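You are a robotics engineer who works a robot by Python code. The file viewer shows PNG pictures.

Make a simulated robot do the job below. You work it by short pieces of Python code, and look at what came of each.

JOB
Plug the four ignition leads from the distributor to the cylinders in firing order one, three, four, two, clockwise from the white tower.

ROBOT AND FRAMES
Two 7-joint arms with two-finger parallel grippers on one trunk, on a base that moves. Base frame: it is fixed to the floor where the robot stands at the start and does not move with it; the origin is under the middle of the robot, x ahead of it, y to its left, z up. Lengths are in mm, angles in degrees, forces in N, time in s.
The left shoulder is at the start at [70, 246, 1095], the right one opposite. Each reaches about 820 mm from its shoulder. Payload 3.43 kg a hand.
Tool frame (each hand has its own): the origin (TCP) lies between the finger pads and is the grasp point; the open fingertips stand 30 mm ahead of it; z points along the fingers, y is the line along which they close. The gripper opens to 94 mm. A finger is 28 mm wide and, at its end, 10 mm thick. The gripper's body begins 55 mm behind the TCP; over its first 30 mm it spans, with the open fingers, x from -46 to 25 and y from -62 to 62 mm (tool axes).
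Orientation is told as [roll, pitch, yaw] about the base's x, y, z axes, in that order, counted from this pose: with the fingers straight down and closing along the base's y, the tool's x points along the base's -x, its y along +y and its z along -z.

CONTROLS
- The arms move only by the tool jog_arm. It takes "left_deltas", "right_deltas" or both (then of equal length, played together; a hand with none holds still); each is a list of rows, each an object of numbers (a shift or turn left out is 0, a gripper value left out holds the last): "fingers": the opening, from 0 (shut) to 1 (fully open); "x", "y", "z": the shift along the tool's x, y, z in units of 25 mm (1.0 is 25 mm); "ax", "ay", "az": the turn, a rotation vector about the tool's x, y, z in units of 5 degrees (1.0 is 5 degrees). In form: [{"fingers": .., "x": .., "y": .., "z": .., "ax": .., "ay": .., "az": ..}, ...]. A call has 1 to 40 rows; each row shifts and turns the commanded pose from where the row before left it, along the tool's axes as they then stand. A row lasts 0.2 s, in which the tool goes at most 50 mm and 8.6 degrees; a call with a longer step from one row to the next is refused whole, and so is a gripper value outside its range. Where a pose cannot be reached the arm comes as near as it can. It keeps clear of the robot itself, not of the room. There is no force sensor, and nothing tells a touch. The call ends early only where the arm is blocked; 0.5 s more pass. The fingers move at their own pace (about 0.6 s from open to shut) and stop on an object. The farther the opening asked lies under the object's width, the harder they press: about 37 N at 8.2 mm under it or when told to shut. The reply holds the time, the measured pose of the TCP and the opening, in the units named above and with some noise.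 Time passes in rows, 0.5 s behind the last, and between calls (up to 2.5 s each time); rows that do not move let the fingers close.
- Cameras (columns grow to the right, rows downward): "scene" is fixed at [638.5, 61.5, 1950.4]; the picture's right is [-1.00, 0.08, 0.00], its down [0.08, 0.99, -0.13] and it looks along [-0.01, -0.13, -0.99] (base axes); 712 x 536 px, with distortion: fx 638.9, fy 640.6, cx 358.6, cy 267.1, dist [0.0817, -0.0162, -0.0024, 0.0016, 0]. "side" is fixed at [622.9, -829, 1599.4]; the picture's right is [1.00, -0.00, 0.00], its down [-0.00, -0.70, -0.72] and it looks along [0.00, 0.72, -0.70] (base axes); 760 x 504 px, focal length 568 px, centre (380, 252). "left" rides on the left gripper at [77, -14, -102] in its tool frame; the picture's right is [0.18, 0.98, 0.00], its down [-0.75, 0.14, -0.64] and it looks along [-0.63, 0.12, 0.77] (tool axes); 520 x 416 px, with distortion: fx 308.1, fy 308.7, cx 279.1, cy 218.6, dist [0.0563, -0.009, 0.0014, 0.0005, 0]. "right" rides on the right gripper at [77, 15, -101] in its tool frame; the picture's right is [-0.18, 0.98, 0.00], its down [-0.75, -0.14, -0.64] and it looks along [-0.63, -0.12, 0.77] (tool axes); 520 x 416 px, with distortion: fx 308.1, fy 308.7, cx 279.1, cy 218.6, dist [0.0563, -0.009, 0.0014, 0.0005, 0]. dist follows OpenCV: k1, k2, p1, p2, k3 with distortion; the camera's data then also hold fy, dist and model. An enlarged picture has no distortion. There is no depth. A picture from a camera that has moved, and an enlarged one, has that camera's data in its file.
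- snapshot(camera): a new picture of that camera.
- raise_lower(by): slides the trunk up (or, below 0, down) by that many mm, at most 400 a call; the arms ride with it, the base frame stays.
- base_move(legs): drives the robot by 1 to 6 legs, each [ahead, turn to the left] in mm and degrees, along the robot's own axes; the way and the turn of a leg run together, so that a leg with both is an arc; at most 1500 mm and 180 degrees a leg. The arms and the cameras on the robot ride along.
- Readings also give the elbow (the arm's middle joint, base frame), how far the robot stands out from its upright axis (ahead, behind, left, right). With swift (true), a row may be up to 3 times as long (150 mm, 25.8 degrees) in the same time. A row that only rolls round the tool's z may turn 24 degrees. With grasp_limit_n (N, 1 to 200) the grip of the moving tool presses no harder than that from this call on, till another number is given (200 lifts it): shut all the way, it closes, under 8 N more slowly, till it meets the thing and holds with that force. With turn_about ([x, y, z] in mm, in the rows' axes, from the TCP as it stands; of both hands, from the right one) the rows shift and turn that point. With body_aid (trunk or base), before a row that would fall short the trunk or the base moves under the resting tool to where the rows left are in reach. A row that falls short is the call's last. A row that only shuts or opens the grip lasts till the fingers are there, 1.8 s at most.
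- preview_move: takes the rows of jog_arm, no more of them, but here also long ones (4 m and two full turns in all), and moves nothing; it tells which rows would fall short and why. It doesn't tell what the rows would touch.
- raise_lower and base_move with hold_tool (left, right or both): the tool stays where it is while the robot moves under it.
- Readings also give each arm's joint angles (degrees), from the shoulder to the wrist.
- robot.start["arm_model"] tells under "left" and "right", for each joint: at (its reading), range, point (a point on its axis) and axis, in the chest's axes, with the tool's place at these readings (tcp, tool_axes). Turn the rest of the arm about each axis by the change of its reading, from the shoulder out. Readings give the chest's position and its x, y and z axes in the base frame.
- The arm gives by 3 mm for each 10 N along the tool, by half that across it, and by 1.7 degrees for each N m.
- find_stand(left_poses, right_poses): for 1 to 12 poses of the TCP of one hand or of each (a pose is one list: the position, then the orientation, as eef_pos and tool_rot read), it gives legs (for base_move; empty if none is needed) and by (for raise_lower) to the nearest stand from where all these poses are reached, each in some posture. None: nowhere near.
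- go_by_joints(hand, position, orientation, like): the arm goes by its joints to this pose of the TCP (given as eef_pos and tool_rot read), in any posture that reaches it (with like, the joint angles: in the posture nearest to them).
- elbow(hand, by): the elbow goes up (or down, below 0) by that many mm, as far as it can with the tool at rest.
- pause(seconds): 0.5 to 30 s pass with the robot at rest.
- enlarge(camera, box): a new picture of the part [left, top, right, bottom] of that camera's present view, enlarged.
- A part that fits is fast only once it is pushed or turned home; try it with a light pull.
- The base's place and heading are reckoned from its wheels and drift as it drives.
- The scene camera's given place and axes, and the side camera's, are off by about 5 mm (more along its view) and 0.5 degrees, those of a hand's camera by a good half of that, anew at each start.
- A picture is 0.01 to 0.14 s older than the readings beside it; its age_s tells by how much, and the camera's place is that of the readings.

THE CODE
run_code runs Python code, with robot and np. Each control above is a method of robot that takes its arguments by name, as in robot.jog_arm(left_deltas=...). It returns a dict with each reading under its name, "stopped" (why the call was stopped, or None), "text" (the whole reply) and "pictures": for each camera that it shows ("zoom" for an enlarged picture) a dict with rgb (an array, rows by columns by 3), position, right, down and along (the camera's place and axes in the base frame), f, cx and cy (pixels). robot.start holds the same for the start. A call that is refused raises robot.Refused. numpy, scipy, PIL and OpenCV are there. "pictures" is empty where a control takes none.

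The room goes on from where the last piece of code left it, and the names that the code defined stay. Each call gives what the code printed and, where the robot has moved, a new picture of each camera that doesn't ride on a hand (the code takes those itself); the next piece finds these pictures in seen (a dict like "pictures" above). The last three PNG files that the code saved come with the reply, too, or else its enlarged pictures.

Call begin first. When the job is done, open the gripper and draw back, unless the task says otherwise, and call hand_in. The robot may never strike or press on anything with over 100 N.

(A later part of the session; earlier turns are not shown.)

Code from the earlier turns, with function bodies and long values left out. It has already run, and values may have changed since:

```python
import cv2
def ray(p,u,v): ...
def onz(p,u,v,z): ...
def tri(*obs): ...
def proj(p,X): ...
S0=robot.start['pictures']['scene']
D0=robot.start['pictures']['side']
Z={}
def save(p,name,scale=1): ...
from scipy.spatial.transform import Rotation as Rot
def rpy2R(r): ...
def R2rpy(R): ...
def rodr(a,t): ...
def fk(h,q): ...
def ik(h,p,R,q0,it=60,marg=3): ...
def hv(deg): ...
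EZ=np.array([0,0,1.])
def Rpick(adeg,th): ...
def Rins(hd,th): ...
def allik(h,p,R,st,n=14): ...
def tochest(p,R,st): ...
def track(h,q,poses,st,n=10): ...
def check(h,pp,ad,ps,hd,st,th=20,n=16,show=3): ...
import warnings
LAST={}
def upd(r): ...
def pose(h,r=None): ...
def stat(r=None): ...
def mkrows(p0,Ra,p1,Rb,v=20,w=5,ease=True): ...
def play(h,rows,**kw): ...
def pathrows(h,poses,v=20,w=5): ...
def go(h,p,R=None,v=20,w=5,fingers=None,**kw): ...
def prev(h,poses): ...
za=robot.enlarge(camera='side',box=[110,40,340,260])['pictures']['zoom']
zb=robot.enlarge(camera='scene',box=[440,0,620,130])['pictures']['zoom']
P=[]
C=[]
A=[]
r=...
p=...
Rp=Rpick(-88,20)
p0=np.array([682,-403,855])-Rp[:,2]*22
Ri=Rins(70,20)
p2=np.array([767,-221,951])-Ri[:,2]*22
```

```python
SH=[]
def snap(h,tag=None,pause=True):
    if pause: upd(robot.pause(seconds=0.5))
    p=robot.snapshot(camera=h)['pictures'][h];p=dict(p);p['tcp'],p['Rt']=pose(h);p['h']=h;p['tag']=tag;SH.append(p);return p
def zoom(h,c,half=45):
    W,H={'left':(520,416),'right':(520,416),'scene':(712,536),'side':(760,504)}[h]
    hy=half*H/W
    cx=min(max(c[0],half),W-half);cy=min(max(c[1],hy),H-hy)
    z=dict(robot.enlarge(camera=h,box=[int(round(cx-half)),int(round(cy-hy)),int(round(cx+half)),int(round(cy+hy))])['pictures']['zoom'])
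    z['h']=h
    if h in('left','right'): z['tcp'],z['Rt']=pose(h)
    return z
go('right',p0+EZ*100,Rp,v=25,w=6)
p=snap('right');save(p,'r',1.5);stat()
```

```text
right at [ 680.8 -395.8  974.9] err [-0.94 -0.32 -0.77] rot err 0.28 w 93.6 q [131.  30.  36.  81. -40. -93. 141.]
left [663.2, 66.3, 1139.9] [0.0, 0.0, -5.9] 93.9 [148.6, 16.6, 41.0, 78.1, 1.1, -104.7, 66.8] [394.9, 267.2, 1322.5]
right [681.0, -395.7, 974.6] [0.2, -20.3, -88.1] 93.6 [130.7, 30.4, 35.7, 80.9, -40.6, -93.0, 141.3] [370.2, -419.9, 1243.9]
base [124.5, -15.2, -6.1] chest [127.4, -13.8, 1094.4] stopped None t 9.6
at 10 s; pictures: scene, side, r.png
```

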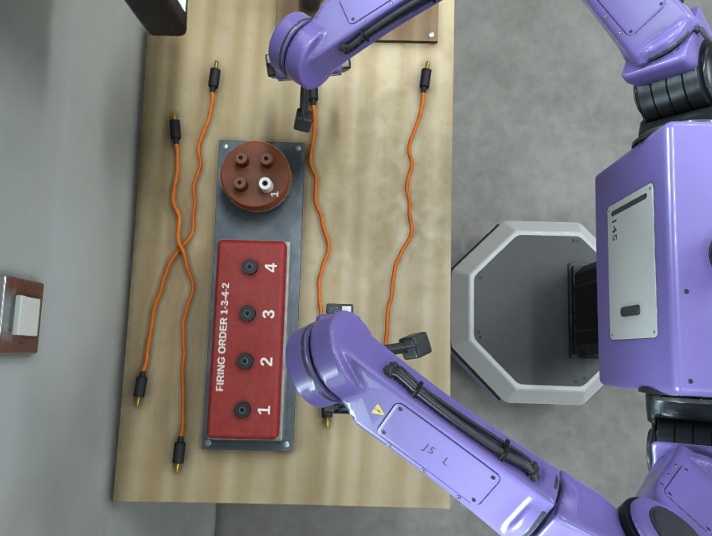

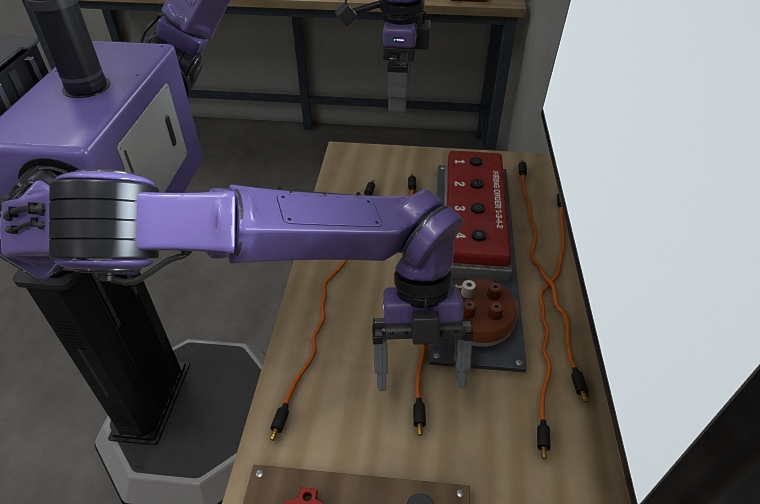

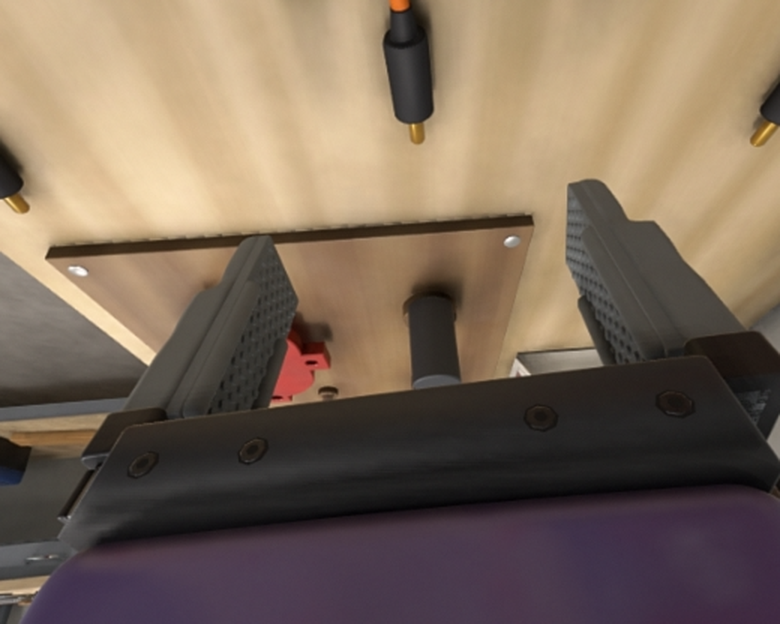

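```python
go('right',p2+EZ*60+np.array([0,-30,0]),Ri,v=25,w=6)
p=snap('right');save(p,'r',1.5);stat()
```

```text
right at [ 760.6 -270.5 1020.4] err [ 0.67 -0.07  1.88] rot err 0.17 w 93.6 q [101.  46.  70.  66.  11. -67. 112.]
left [663.3, 66.3, 1139.9] [0.0, 0.0, -5.9] 93.9 [148.6, 16.5, 41.0, 77.9, 1.3, -104.9, 66.9] [396.1, 270.5, 1322.9]
right [760.5, -270.2, 1020.4] [-0.2, 70.1, -110.4] 93.6 [100.6, 46.4, 70.5, 66.4, 11.3, -67.2, 112.0] [366.4, -478.6, 1126.3]
base [124.5, -15.2, -6.1] chest [126.4, -13.8, 1093.7] stopped None t 14.0
at 14 s; pictures: scene, side, r.png
```

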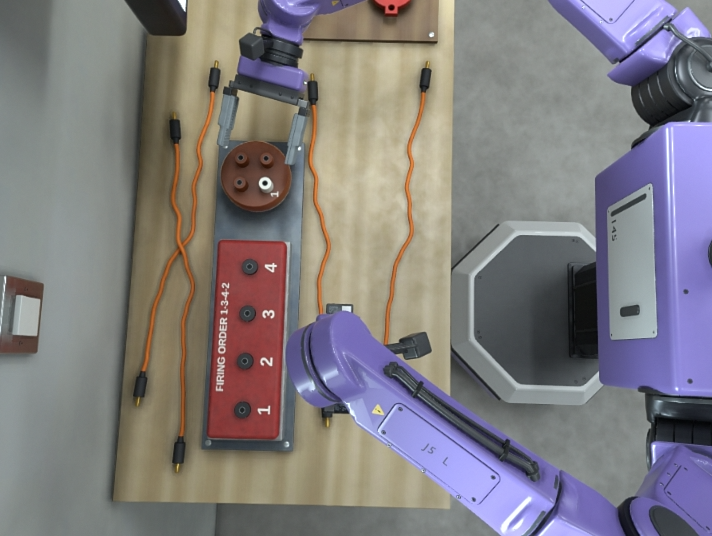

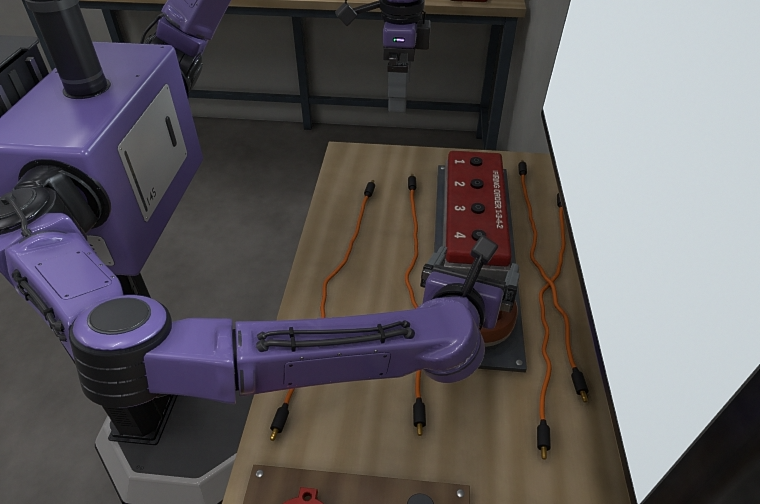

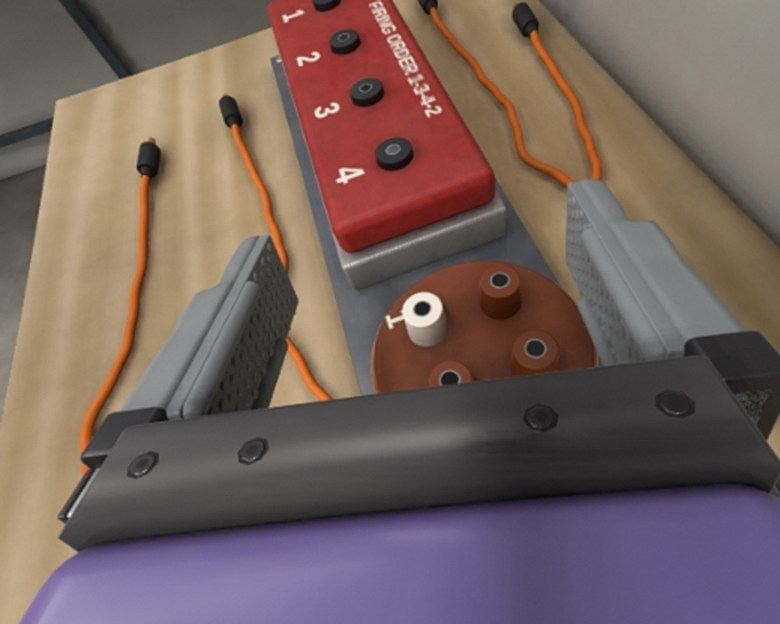

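```python
from scipy import ndimage as ndi, optimize as opt
H={'T1':np.array([767,-221,933.]),'T2':np.array([763,-262,933.]),'T3':np.array([808,-226,933.]),'T4':np.array([804,-267,933.]),
   'c4':np.array([803,-88,919.]),'c3':np.array([811,-14,919.]),'c2':np.array([819,61,919.]),'c1':np.array([827,135,919.])}
def projN(p,X):
    d=np.asarray(X,float)-np.array(p['position']);z=d@p['along'];x=d@p['right']/z;y=d@p['down']/z
    if 'dist' in p and p['dist'] is not None:
        k1,k2,p1,p2,k3=p['dist'];r2=x*x+y*y;c=1+k1*r2+k2*r2*r2+k3*r2**3
        x,y=x*c+2*p1*x*y+p2*(r2+2*x*x),y*c+p1*(r2+2*y*y)+2*p2*x*y
    return np.stack([p['cx']+p['f']*x,p['cy']+p.get('fy',p['f'])*y],-1)
def rect(p,X,half=14,res=0.1):
    g=np.arange(-half,half+1e-6,res);gx,gy=np.meshgrid(g,g)
    uv=projN(p,np.stack([X[0]-gx,X[1]+gy,X[2]+0*gx],-1)).astype(np.float32)
    return cv2.remap(p['rgb'],uv[...,0],uv[...,1],cv2.INTER_LINEAR,borderMode=cv2.BORDER_CONSTANT)
def ringfind(p,X,half=16,res=0.1):
    im=rect(p,X,half,res);g=im.astype(np.float32)[...,2]
    g=ndi.gaussian_filter(g,1.5)
    gx=ndi.sobel(g,1);gy=ndi.sobel(g,0);m=np.hypot(gx,gy);s=1/np.sqrt(m+20);gx*=s;gy*=s
    best=None;n=int(6/res);yy,xx=np.mgrid[-n:n+1,-n:n+1]*res;rr=np.hypot(xx,yy)+1e-9
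    for r0 in np.arange(3.4,4.9,0.1):
        k=np.exp(-(rr-r0)**2/(2*0.15**2));k/=k.sum()
        sc=cv2.filter2D(gx,-1,(k*xx/rr).astype(np.float32))+cv2.filter2D(gy,-1,(k*yy/rr).astype(np.float32))
        sc[:n]=0;sc[-n:]=0;sc[:,:n]=0;sc[:,-n:]=0
        i,j=np.unravel_index(sc.argmax(),sc.shape)
        if best is None or sc[i,j]>best[0]: best=(sc[i,j],i,j,r0)
    sc,i,j,r0=best
    Y=np.array([X[0]-(j*res-half),X[1]+(i*res-half),X[2]])
    vis=im.copy();cv2.circle(vis,(int(j),int(i)),int(r0/res),(0,255,0),1)
    return projN(p,Y),Y,r0,sc,vis
OBS=[]
def visible(p,X):
    uv=proj(p,X)
    if p['h'] in('left','right'):
        lim=(268-0.14*(uv[0]-200)) if p['h']=='right' else (252+0.14*(uv[0]-200))
        return 15<uv[0]<505 and 15<uv[1]<lim-10 and (X-p['position'])@p['along']>0
    return True
def observe(h,names,tag=None,store=True):
    p=snap(h,tag) if h in('left','right') else dict(robot.snapshot(camera=h)['pictures'][h],h=h)
    vs=[];out=[]
    for n in names:
        if not visible(p,H[n]): continue
        z=zoom(h,proj(p,H[n]),44 if h in('left','right') else 60)
        uv,Y,r0,sc,vis=ringfind(z,H[n]);z.pop('rgb')
        print(' ',n,Y,'r',round(r0,1),'sc',round(float(sc),1))
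        cv2.putText(vis,n,(5,25),0,.9,(255,255,0),2)
        out.append(dict(n=n,p=z,uv=uv,sc=sc,r=r0,h=h,tag=tag));vs.append(cv2.resize(vis,(160,160),interpolation=cv2.INTER_AREA))
    if store: OBS.extend(out)
    return vs,out
def sheet(rows,name):
    w=max(len(r) for r in rows)
    save(np.vstack([np.hstack(r+[np.zeros((160,160,3),np.uint8)]*(w-len(r))) for r in rows]),name)
rows=[]
rows.append(observe('right',H,0)[0])
for k,(tp,hd,th) in enumerate([((760,-300,985),70,20),((720,-290,990),40,25),((800,-300,1000),95,35),((770,-250,1000),80,50)]):
    go('right',np.array(tp,float),Rins(hd,th),v=20,w=5)
    rows.append(observe('right',H,k+1)[0])
sheet(rows,'sheet')
```

```text
T1 [ 770.3 -212.6  933. ] r 4.2 sc 11.6
  T3 [ 811.9 -217.2  933. ] r 4.2 sc 10.9
  c4 [810.8 -90.8 919. ] r 3.5 sc 1.8
  c3 [821.  -13.1 919. ] r 3.8 sc 1.8
  c2 [829.   63.6 919. ] r 4.7 sc 1.7
right at [ 760.7 -298.7  985.7] err [0.7 1.3 0.7] rot err 0.3 w 93.6 q [ 96.  47.  70.  62.  14. -71. 108.]
  T1 [ 769.7 -211.4  933. ] r 4.2 sc 10.4
  T2 [ 765.1 -253.3  933. ] r 4.2 sc 11.5
  T3 [ 811.4 -216.1  933. ] r 4.2 sc 12.2
  T4 [ 806.8 -257.9  933. ] r 4.2 sc 12.4
  c4 [813.  -87.8 919. ] r 3.4 sc 1.9
  c3 [819.8 -12.4 919. ] r 4.9 sc 1.6
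right at [ 718.8 -290.6  989.2] err [-1.2 -0.6 -0.8] rot err 0.39 w 93.6 q [122.  62.  47. 102. -20. -17. 125.]
  T1 [ 772.4 -215.8  933. ] r 4.2 sc 11.2
  T2 [ 767.8 -257.2  933. ] r 4.1 sc 11.8
  T3 [ 813.7 -220.3  933. ] r 4.1 sc 11.2
  T4 [ 809.  -261.7  933. ] r 4.1 sc 12.2
  c4 [809.4 -79.1 919. ] r 4.2 sc 12.1
  c3 [820.9 -18.6 919. ] r 4.0 sc 1.6
  c2 [829.   57.6 919. ] r 4.9 sc 1.4
right at [ 784.2 -298.5  996.4] err [-15.8   1.5  -3.6] rot err 10.55 w 93.6 q [  92.   17.   72.   11.   24. -117.  124.]
  T1 [ 769.3 -214.1  933. ] r 4.1 sc 11.4
  T2 [ 764.8 -255.3  933. ] r 4.1 sc 11.9
  T3 [ 810.4 -218.6  933. ] r 4.1 sc 12.0
  T4 [ 805.9 -259.8  933. ] r 4.1 sc 11.8
right at [ 770.2 -250.1  999.3] err [ 0.2 -0.1 -0.7] rot err 0.56 w 93.6 q [109.  28.  59.  51.   0. -86. 128.]
  T1 [ 768.8 -217.6  933. ] r 4.1 sc 10.0
  T2 [ 764.4 -258.4  933. ] r 4.1 sc 10.5
  T3 [ 809.6 -222.1  933. ] r 4.1 sc 11.3
  T4 [ 805.1 -262.9  933. ] r 4.1 sc 11.2
at 24 s; pictures: scene, side, sheet.png
```

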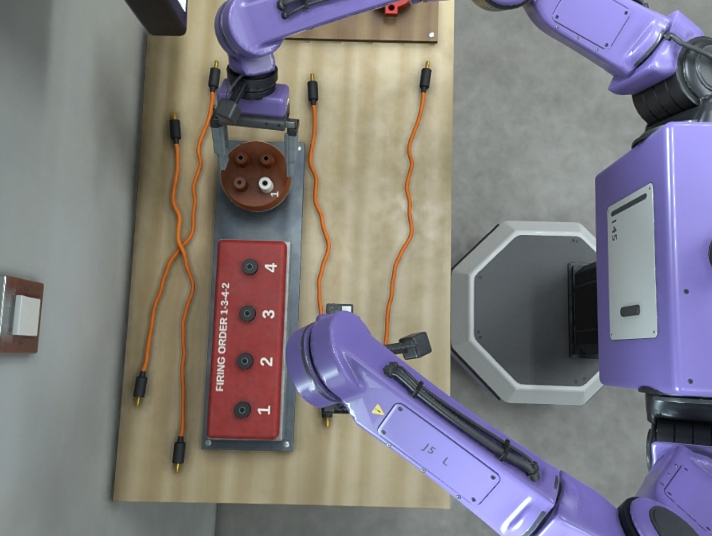

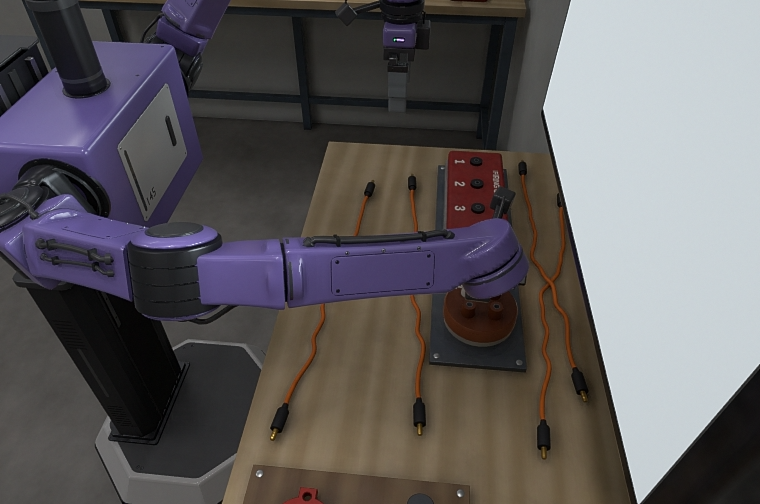

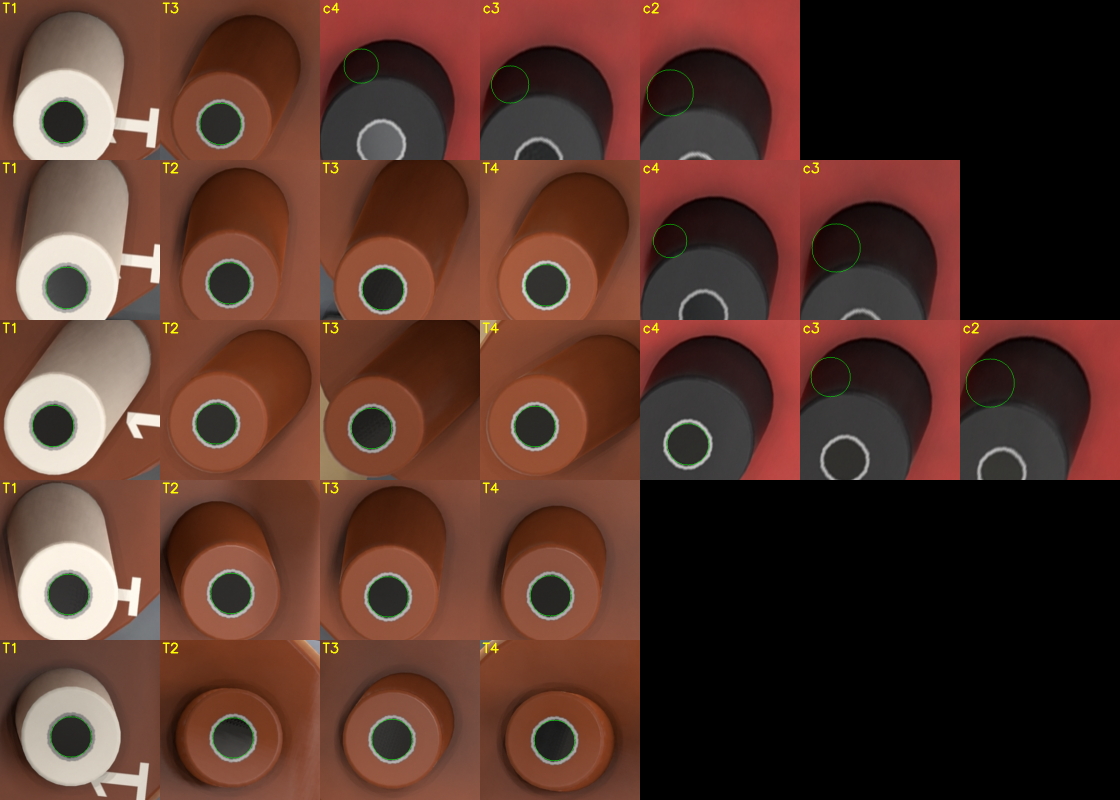

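```python
OBS=[o for o in OBS if o['sc']>6]
CAL={h:np.zeros(6) for h in('left','right','scene','side')}
def cor(p,h=None,c=None):
    h=h or p['h'];c=CAL[h] if c is None else c
    M=np.c_[p['right'],p['down'],p['along']];q=dict(p)
    q['position']=np.array(p['position'])+M@c[:3]
    M2=M@Rot.from_rotvec(np.radians(c[3:])).as_matrix();q['right'],q['down'],q['along']=M2.T
    return q
def bundle(OBS,cams,verbose=True):
    names=sorted({o['n'] for o in OBS})
    def unp(x): return {n:x[3*i:3*i+3] for i,n in enumerate(names)},{h:x[3*len(names)+6*i:3*len(names)+6*i+6] for i,h in enumerate(cams)}
    def res(x):
        Hh,C=unp(x);r=[]
        for o in OBS:
            p=cor(o['p'],o['h'],C.get(o['h'],CAL[o['h']]));X=Hh[o['n']]
            d=np.linalg.norm(X-p['position']);r+=list((proj(p,X)-o['uv'])/p['f']*d/0.25)
        for h in cams:
            s=[3,3,4,.3,.3,.3] if h in('left','right') else [6,6,9,.6,.6,.6];r+=list(C[h]/s)
        for n in names: r+=list((Hh[n]-H[n])/30)
        for g in('T','c'):
            zs=[Hh[n][2] for n in names if n[0]==g]
            if zs: r+=list((np.array(zs)-np.mean(zs))/0.1)
        return np.array(r)
    x0=np.r_[np.concatenate([H[n] for n in names]),np.concatenate([CAL[h] for h in cams]) if cams else []]
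    s=opt.least_squares(res,x0);Hh,C=unp(s.x)
    sd=np.sqrt(np.diag(np.linalg.inv(s.jac.T@s.jac)));Hs,Cs=unp(sd)
    if verbose:
        for n in names: print(n,Hh[n],Hs[n])
        for h in cams: print(h,C[h],Cs[h])
        rr=s.fun[:2*len(OBS)].reshape(-1,2)*.25
        print('rms',np.sqrt((rr**2).mean()))
        for t in dict.fromkeys((o['h'],o['tag']) for o in OBS):
            m=[i for i,o in enumerate(OBS) if (o['h'],o['tag'])==t];print('  ',t,len(m),rr[m].mean(0),np.abs(rr[m]).max())
    return Hh,C
Hh,C=bundle(OBS,['right'])
print(LAST['text'])
```

```text
T1 [ 766.05 -218.09  942.01] [0.31 0.26 0.4 ]
T2 [ 761.76 -258.97  941.99] [0.34 0.3  0.4 ]
T3 [ 806.96 -222.44  942.01] [0.36 0.29 0.41]
T4 [ 802.61 -263.28  941.99] [0.38 0.33 0.4 ]
c4 [802.64 -82.04 927.25] [10.96 22.87 16.05]
right [-2.87  0.62 -8.22 -0.21 -0.08 -0.21] [0.89 0.86 0.76 0.22 0.22 0.16]
rms 0.30514470144718064
   ('right', 0) 2 [-0.1   0.02] 0.21664051925826613
   ('right', 1) 4 [ 0.76 -0.11] 0.9328029175547496
   ('right', 2) 5 [-0.15  0.07] 0.2216658788075727
   ('right', 3) 4 [-0.41  0.  ] 0.44882777940650004
   ('right', 4) 4 [-0.12  0.01] 0.23417107501368714
time_s: 24.2
left_eef_pos: [663.3, 66.2, 1139.9]
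left_tool_rot: [0.0, 0.0, -6.0]
left_grip_width: 93.9
left_joint angles: [148.6, 16.6, 41.0, 78.1, 1.2, -104.7, 66.9]
left_elbow: [394.6, 269.3, 1326.5]
right_eef_pos: [770.3, -250.1, 999.7]
right_tool_rot: [0.2, 39.9, -100.3]
right_grip_width: 93.6
right_joint angles: [109.1, 28.5, 58.8, 51.4, 0.5, -85.6, 127.7]
right_elbow: [416.0, -409.4, 1167.5]
trunk travel left (down, up): [-675.0, 165.0]
robot x, y, heading: [124.5, -15.2, -6.1]
stands out: [726.0, 272.0, 388.0, 436.0]
chest position: [128.0, -13.4, 1093.6]
chest axes: [[0.9944, -0.1058, -0.0002], [0.1058, 0.9944, 0.0001], [0.0002, -0.0001, 1.0]]
at 24 s; pictures: none, as the robot has not moved
```

```python
for n in('T1','T2','T3','T4','c4'): H[n]=Hh[n].copy()
for i,n in enumerate(('c3','c2','c1')): H[n]=H['c4']+hv(84)*75*(i+1)
CAL['right']=C['right'].copy()
def observe(h,names,tag=None,store=True,verbose=False):
    p=snap(h,tag) if h in('left','right') else dict(robot.snapshot(camera=h)['pictures'][h],h=h)
    vs=[];out=[]
    for n in names:
        if not visible(p,H[n]): continue
        z=zoom(h,proj(cor(p),H[n]),44 if h in('left','right') else 60)
        uv,Y,r0,sc,vis=ringfind(cor(z),H[n]);z.pop('rgb')
        if verbose: print(' ',n,Y,'d',(Y-H[n])[:2],'r',round(r0,1),'sc',round(float(sc),1))
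        cv2.putText(vis,n,(5,25),0,.9,(255,255,0),2)
        vs.append(cv2.resize(vis,(160,160),interpolation=cv2.INTER_AREA))
        if sc>5.5 and 3.7<r0<4.5: out.append(dict(n=n,p=z,uv=uv,sc=sc,r=r0,h=h,tag=tag,Y=Y))
    if store: OBS.extend(out)
    return vs,out
views=[((740,-230,1090),60,55),((730,-200,1010),20,45),((735,-270,980),70,20),((750,-240,990),60,20),((700,-330,1040),60,20)]
prev('right',[(np.array(tp,float),Rins(hd,th)) for tp,hd,th in views])
rows=[]
for k,(tp,hd,th) in enumerate(views):
    go('right',np.array(tp,float),Rins(hd,th),v=20,w=5)
    rows.append(observe('right',H,k+5)[0])
sheet(rows,'sheet')
Hh,C=bundle(OBS,['right'])
```

```text
every row is in reach
right at [ 740.6 -230.5 1091. ] err [ 0.6 -0.5  1. ] rot err 0.38 w 93.6 q [130.  32.  50.  72.  -9. -72. 153.]
right at [ 728.7 -200.2 1011.2] err [-1.3 -0.2  1.2] rot err 0.18 w 93.6 q [150.   8.  16. 103.   3.  -8. 160.]
right at [ 734.  -270.9  980.3] err [-1.  -0.9  0.3] rot err 0.22 w 93.6 q [103.  50.  60.  75.  17. -61. 101.]
right at [ 748.9 -240.   987.3] err [-1.1  0.  -2.7] rot err 0.21 w 93.6 q [107.  49.  58.  83.  13. -42. 100.]
right at [ 702.2 -329.7 1041.5] err [2.2 0.3 1.5] rot err 0.33 w 93.6 q [120.  64.  53.  88.   8. -55. 111.]
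T1 [ 767.96 -219.56  939.01] [0.15 0.16 0.2 ]
T2 [ 763.51 -260.62  938.97] [0.18 0.18 0.2 ]
T3 [ 808.79 -224.2   938.98] [0.16 0.16 0.2 ]
T4 [ 804.28 -265.17  938.96] [0.18 0.18 0.21]
c2 [819.91  63.1  926.72] [0.48 0.82 0.34]
c3 [811.69 -11.11 926.72] [0.28 0.48 0.33]
c4 [803.31 -87.   926.72] [0.21 0.31 0.31]
right [ 0.42  1.7  -6.03 -0.38 -0.31  0.14] [0.25 0.26 0.41 0.05 0.05 0.08]
rms 0.5232253143312926
   ('right', 0) 2 [ 0.35 -0.  ] 0.4302998216952941
   ('right', 1) 4 [0.91 0.03] 1.021255009147532
   ('right', 2) 5 [-0.02 -1.06] 1.1558999707694537
   ('right', 3) 4 [-0.65  0.33] 0.704230868814611
   ('right', 4) 4 [-0.24 -0.73] 0.8776264891374301
   ('right', 5) 5 [-0.1   0.27] 0.7822995119387576
   ('right', 6) 5 [-0.22  0.46] 0.835736348848541
   ('right', 7) 4 [-0.45  0.13] 0.6444601340819748
   ('right', 8) 4 [0.97 0.37] 1.1783218197190763
   ('right', 9) 7 [-0.16  0.16] 0.4748307023107641
at 37 s; pictures: scene, side, sheet.png
```

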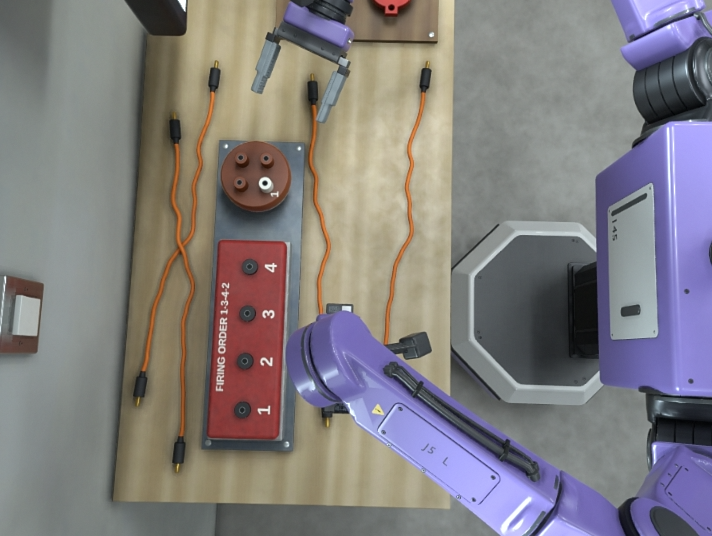

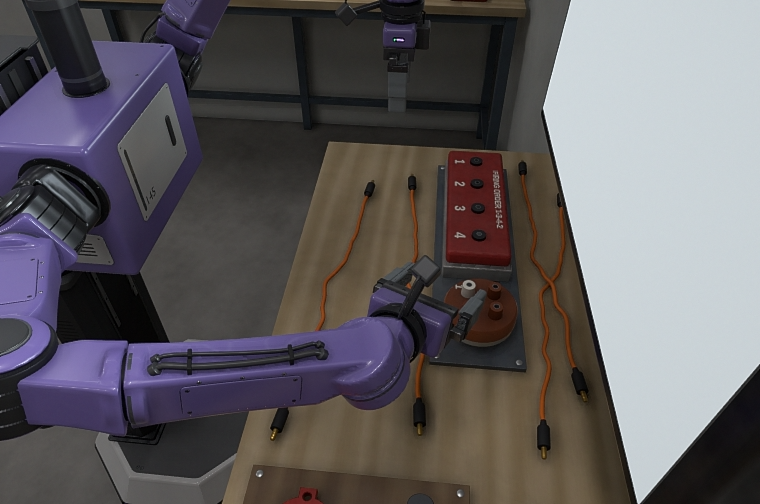

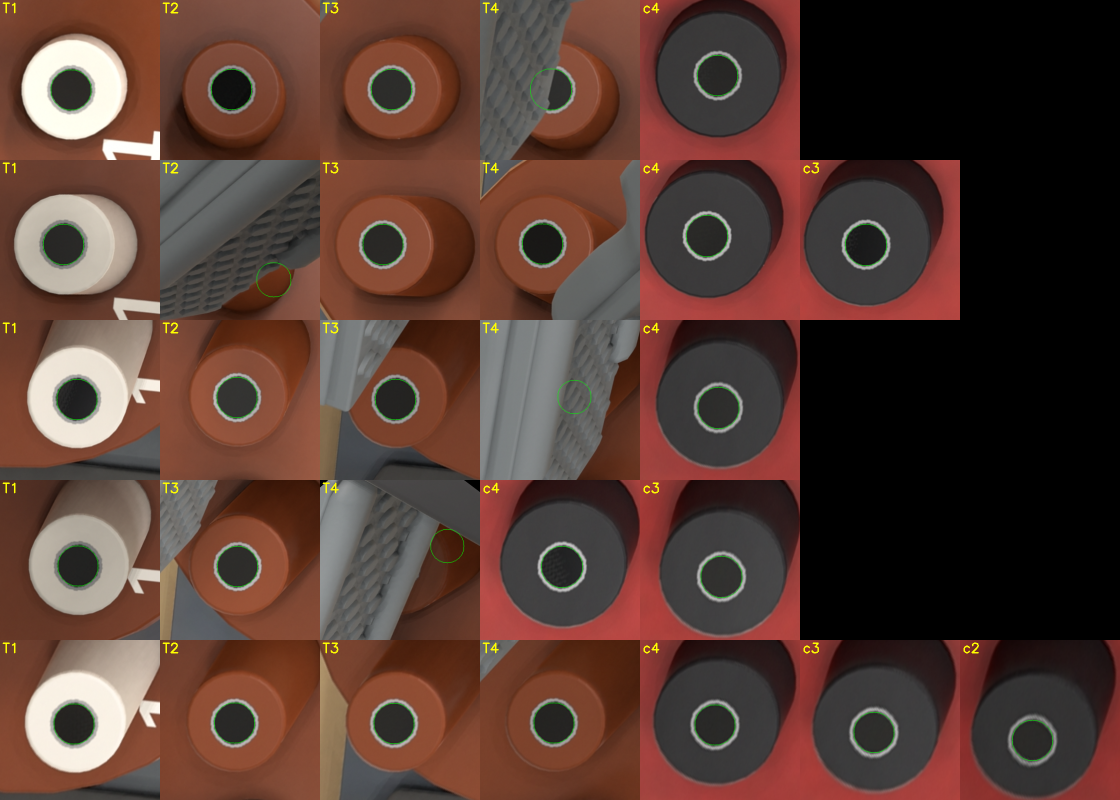

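```python
for n in Hh: H[n]=Hh[n].copy()
H['c3']=H['c4']+hv(83.8)*75;H['c2']=H['c4']+hv(83.8)*150;H['c1']=H['c4']+hv(83.8)*225
CAL['right']=C['right'].copy()
go('right',p0+EZ*110,Rp,v=25,w=6)
RpL=Rpick(90,20);pL=np.array([700,149,860])-RpL[:,2]*22
RiL=Rins(-45,20)
r=prev('left',[(pL+EZ*150,RpL),(np.array([760,120,1030.]),RiL)])
```

```text
right at [ 679.9 -395.7  986.9] err [-1.84 -0.22  1.23] rot err 0.47 w 93.6 q [135.  26.  28.  80. -34. -89. 136.]
every row is in reach
at 41 s; pictures: scene, side
```

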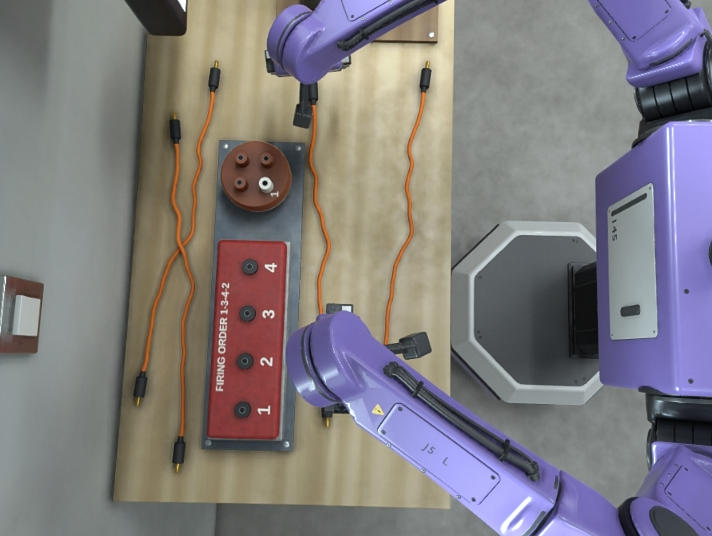

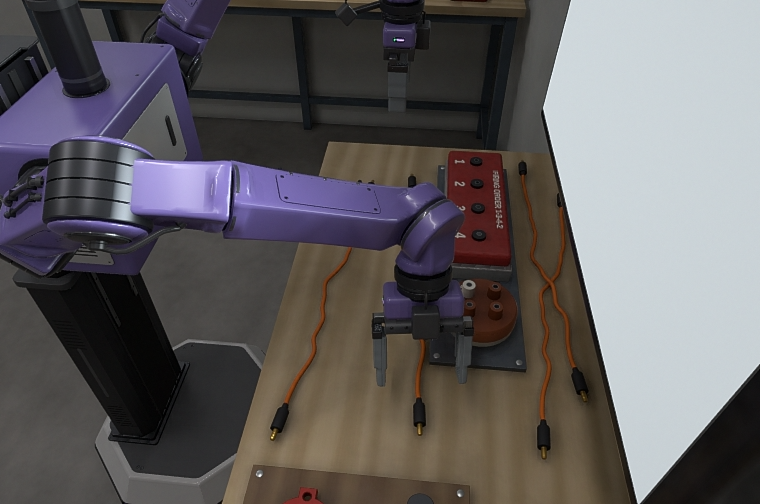

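```python
rows=[]
rows.append(observe('scene',H,'s0',verbose=True)[0])
rows.append(observe('side',['T1','T2','T3','T4','c4'],'d0',verbose=True)[0])
go('left',pL+EZ*150,RpL,v=25,w=6)
go('left',np.array([760,120,1030.]),RiL,v=25,w=6)
rows.append(observe('left',H,0,verbose=True)[0]);save(SH[-1],'l',1.5)
sheet(rows,'sheet');stat()
```

```text
T1 [ 767.66 -219.96  939.01] d [-0.3 -0.4] r 4.1 sc 11.7
  T2 [ 763.21 -260.82  938.97] d [-0.3 -0.2] r 4.1 sc 11.6
  T3 [ 808.59 -224.5   938.98] d [-0.2 -0.3] r 4.1 sc 11.7
  T4 [ 804.08 -265.37  938.96] d [-0.2 -0.2] r 4.1 sc 11.8
  c4 [802.91 -88.2  926.72] d [-0.4 -1.2] r 4.1 sc 11.5
  c3 [811.21 -13.44 926.72] d [-0.2 -1. ] r 4.1 sc 11.6
  c2 [819.41  61.42 926.72] d [-0.1 -0.7] r 4.1 sc 11.6
  c1 [827.61 136.28 926.72] d [ 0.  -0.4] r 4.1 sc 11.5
  T1 [ 765.46 -225.66  939.01] d [-2.5 -6.1] r 4.1 sc 9.1
  T2 [ 761.31 -266.22  938.97] d [-2.2 -5.6] r 4.0 sc 9.8
  T3 [ 806.19 -229.8   938.98] d [-2.6 -5.6] r 4.0 sc 11.2
  T4 [ 802.08 -270.37  938.96] d [-2.2 -5.2] r 4.0 sc 11.0
  c4 [799.61 -94.4  926.72] d [-3.7 -7.4] r 4.0 sc 8.3
left at [ 700.9  141.  1029.9] err [ 0.9  -0.48 -0.77] rot err 0.41 w 93.9 q [148.  -6.   9.  82.   6. -86. 139.]
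left at [ 760.1  121.9 1031.2] err [0.1 1.9 1.2] rot err 0.3 w 93.9 q [136.  58.  34. 110.   7.  -2. 101.]
  T1 [ 767.96 -223.36  939.01] d [ 0.  -3.8] r 4.1 sc 9.0
  T2 [ 763.71 -264.42  938.97] d [ 0.2 -3.8] r 4.0 sc 7.5
  T3 [ 809.09 -227.3   938.98] d [ 0.3 -3.1] r 4.0 sc 9.4
  T4 [ 804.78 -268.47  938.96] d [ 0.5 -3.3] r 4.0 sc 8.7
  c4 [802.91 -91.1  926.72] d [-0.4 -4.1] r 4.0 sc 11.3
  c3 [810.91 -15.84 926.72] d [-0.5 -3.4] r 4.1 sc 11.5
  c2 [818.91  59.42 926.72] d [-0.6 -2.7] r 4.1 sc 11.1
  c1 [826.91 134.88 926.72] d [-0.7 -1.8] r 4.1 sc 11.0
left [760.0, 121.7, 1031.2] [-0.3, 70.1, 134.9] 93.9 [136.3, 57.9, 34.7, 109.6, 6.6, -1.6, 101.3] [380.9, 445.5, 1199.5]
right [679.8, -395.5, 986.9] [0.0, -19.5, -88.3] 93.6 [135.2, 25.7, 28.2, 80.3, -34.1, -88.7, 136.3] [365.7, -398.7, 1266.3]
base [124.5, -15.2, -6.1] chest [127.5, -14.0, 1095.3] stopped None t 49.9
at 50 s; pictures: scene, side, l.png, sheet.png
```

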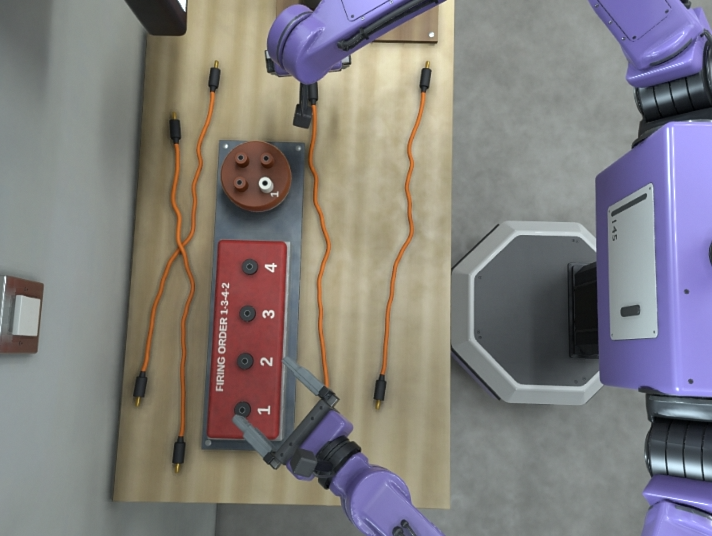

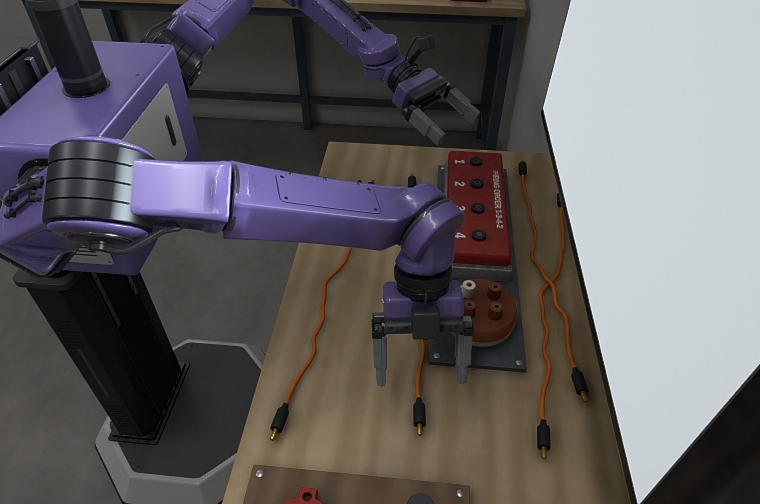

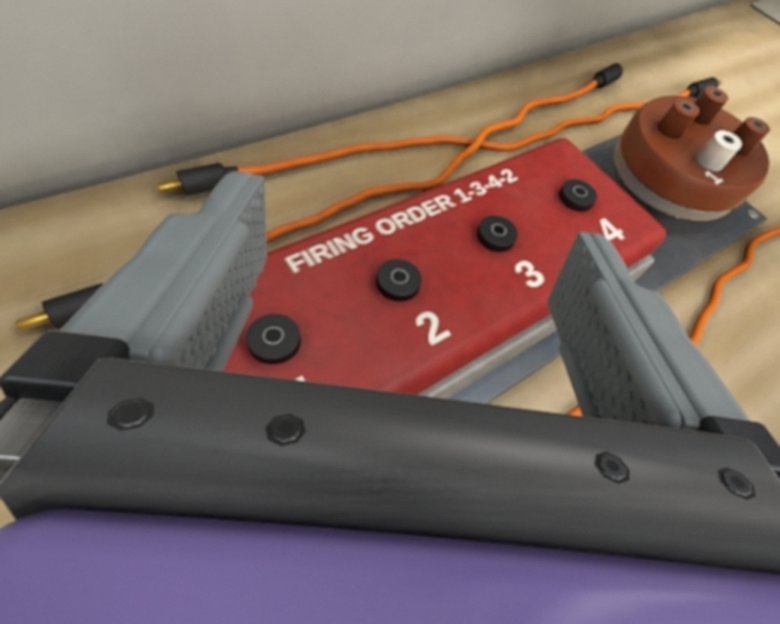

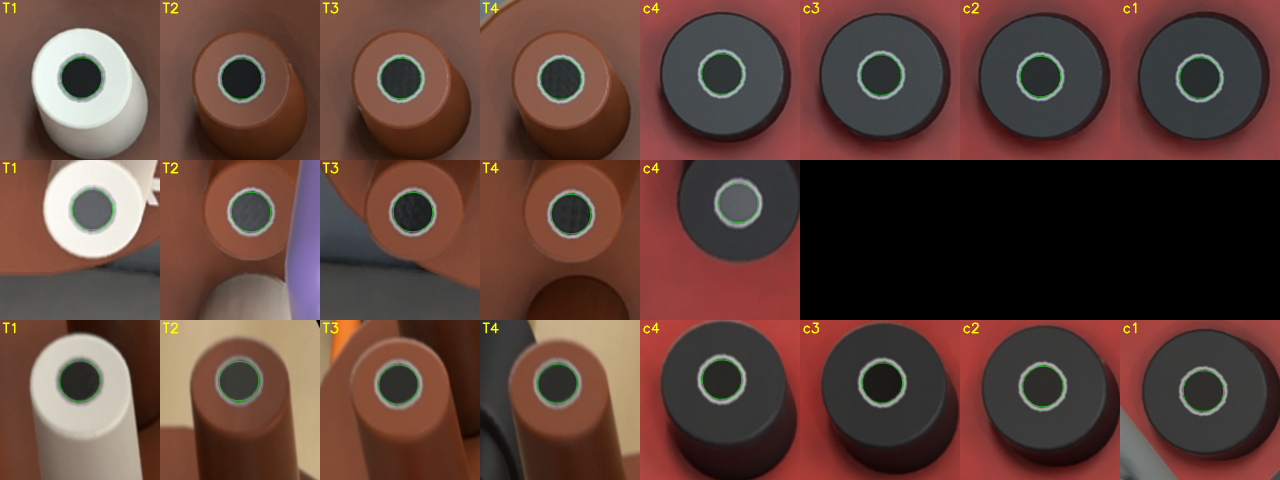

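```python
views=[((770,130,985),-60,20),((760,60,1090),-40,50),((750,10,985),-20,20),((770,-40,1000),-60,35),((700,-90,1000),-40,20)]
r=prev('left',[(np.array(tp,float),Rins(hd,th)) for tp,hd,th in views])
if 'every row' in r['text']:
    rows=[]
    for k,(tp,hd,th) in enumerate(views):
        go('left',np.array(tp,float),Rins(hd,th),v=20,w=5)
        rows.append(observe('left',H,k+1)[0])
    sheet(rows,'sheet')
    Hh,C=bundle(OBS,['right','left','scene','side'])
```

```text
every row is in reach
left at [768.1 129.9 984.5] err [-1.9 -0.1 -0.5] rot err 0.28 w 93.9 q [115.  61.  51.  96.   7. -26.  99.]
left at [ 760.4   60.9 1089.4] err [ 0.4  0.9 -0.6] rot err 0.25 w 93.9 q [156.  11.  15.  93.  14. -34. 156.]
left at [751.1   9.  985.4] err [ 1.1 -1.   0.4] rot err 0.2 w 93.9 q [142.   6.  22. 113.  -1.  46. 143.]
left at [770.8 -38.  998.8] err [ 0.8  2.  -1.2] rot err 0.73 w 93.9 q [124.  28.  45.  90. -18. -17. 143.]
left at [ 698.6  -89.7 1000.4] err [-1.4  0.3  0.4] rot err 0.33 w 93.9 q [140.   8.  33. 113. -12.  38. 144.]
T1 [ 768.54 -219.87  938.84] [0.12 0.13 0.17]
T2 [ 764.24 -260.75  938.88] [0.13 0.15 0.17]
T3 [ 809.27 -224.21  938.83] [0.13 0.13 0.17]
T4 [ 804.93 -265.1   938.9 ] [0.14 0.15 0.17]
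c1 [826.13 136.53 926.35] [0.24 0.24 0.21]
c2 [818.69  61.76 926.23] [0.19 0.21 0.2 ]
c3 [810.81 -13.18 926.41] [0.16 0.17 0.19]
c4 [803.06 -87.94 926.41] [0.13 0.14 0.18]
right [ 1.02  1.06 -4.93 -0.48 -0.23 -0.15] [0.22 0.21 0.3  0.03 0.04 0.04]
left [-2.22  5.26  3.28  0.71  0.09  0.06] [0.21 0.34 0.27 0.07 0.04 0.05]
scene [ 0.29  1.05  0.64  0.1  -0.02 -0.32] [5.04 4.46 1.27 0.24 0.28 0.07]
side [ 1.76 -1.31  2.69  0.18  0.07  0.09] [3.6  3.42 3.67 0.2  0.21 0.25]
rms 0.5029334007167392
   ('right', 0) 2 [0.18 0.23] 0.2556852223527783
   ('right', 1) 4 [0.9  0.02] 0.9771186804466574
   ('right', 2) 5 [-0.12 -1.47] 1.6291498310534904
   ('right', 3) 4 [-0.67  0.33] 0.7568360058439473
   ('right', 4) 4 [-0.24 -0.55] 0.7887002373104852
   ('right', 5) 5 [-0.02  0.3 ] 0.47892485307388216
   ('right', 6) 5 [-0.09  0.24] 0.8009171024274511
   ('right', 7) 4 [-0.36  0.36] 0.47563771528023124
   ('right', 8) 4 [0.83 0.75] 0.9997532171282887
   ('right', 9) 7 [-0.15  0.09] 0.4725973077299168
   ('scene', 's0') 8 [-0.  0.] 0.18259021085778535
   ('side', 'd0') 5 [ 0. -0.] 0.06929803910035372
   ('left', 0) 8 [ 0.05 -0.65] 0.9380794148351584
   ('left', 1) 4 [0.38 0.88] 1.4766765196517553
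   ('left', 2) 4 [0.09 0.17] 0.6324926557536906
   ('left', 3) 2 [-0.55 -0.66] 0.7555060788383238
   ('left', 4) 5 [ 0.13 -0.1 ] 0.351211866177752
   ('left', 5) 5 [-0.33  0.52] 1.4227103157134502
at 63 s; pictures: scene, side, sheet.png
```

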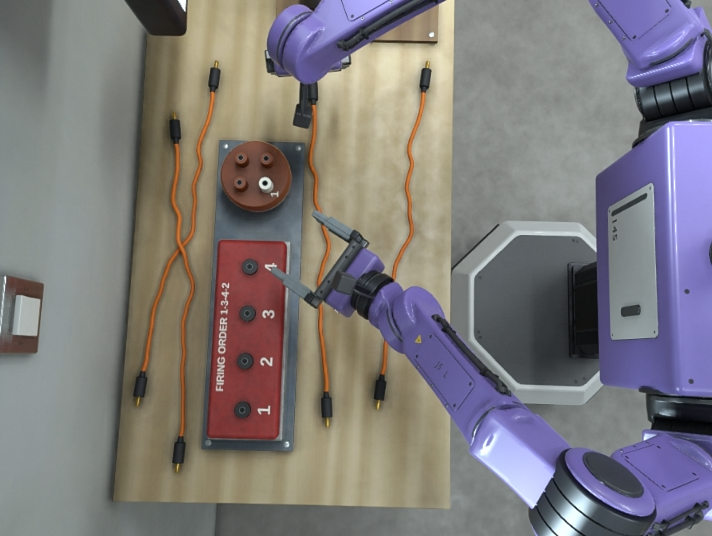

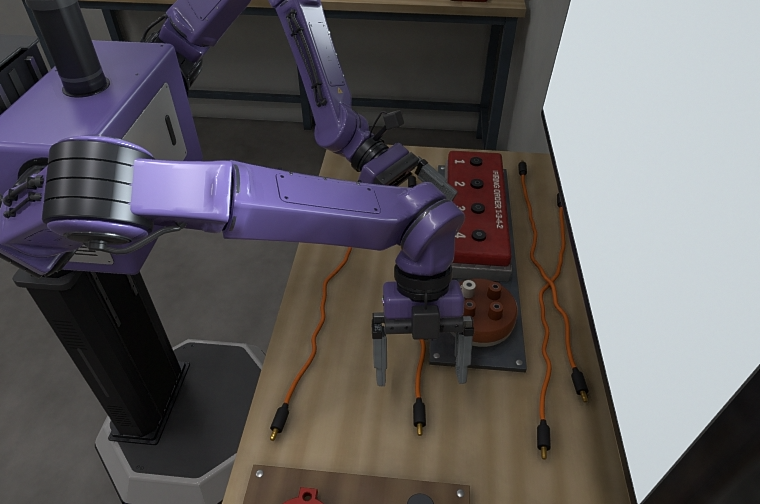

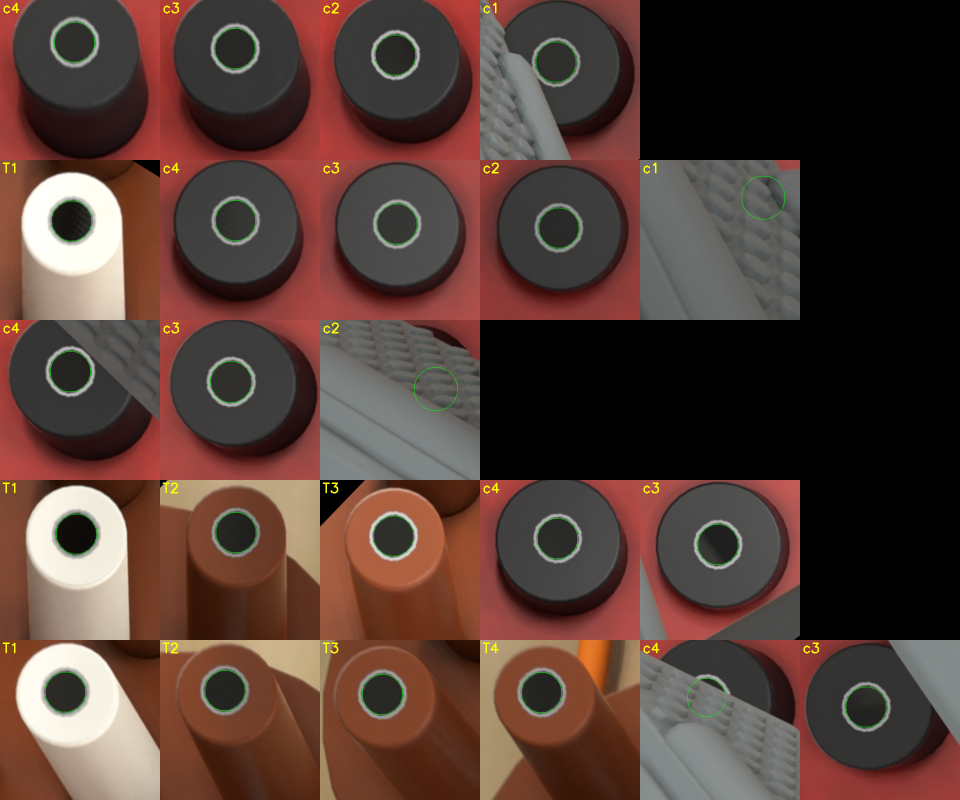

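```python
for n in Hh: H[n]=Hh[n].copy()
for h in C: CAL[h]=C[h].copy()
za=cor(Z['a'],'scene');zb=cor(Z['b'],'side')
print('pin tip centre',tri((za,640.6,151),(zb,72,338)),tri((za,263.5,104),(zb,522,422)))
print('cable start',tri((za,646,267),(zb,67,207)),tri((za,246,217),(zb,518,287)))
print('screw',tri((za,585,437),(zb,132,55)),tri((za,294,429),(zb,431,79)))
im=rect(za,np.array([682,-403,860.]),half=45,res=0.1)
for k in range(0,900,100):
    cv2.line(im,(0,k),(20,k),(255,0,0),1);cv2.line(im,(k,0),(k,20),(255,0,0),1)
save(im,'a')
p=snap('right');zz=zoom('right',proj(cor(p),[682,-403,860]),80);save(zz,'b');print(zz['position'])
```

```text
pin tip centre (array([ 683.02, -430.39,  858.86]), [0.06723044066730335, 0.06723044066724043]) (array([ 850.62, -465.56,  858.79]), [0.11873259750099258, 0.11873259750131289])
cable start (array([ 684.05, -374.63,  862.26]), [0.14864973048911234, 0.148649730488977]) (array([ 860.1 , -411.49,  862.15]), [0.29094669915497046, 0.29094669915504456])
screw (array([ 716.32, -299.12,  861.01]), [0.0338995734122459, 0.033899573412087554]) (array([ 843.85, -312.5 ,  861.21]), [0.21780053248311093, 0.2178005324831092])
[ 691.2 -287.4 1056.7]
at 64 s; pictures: scene, side, a.png, b.png
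```

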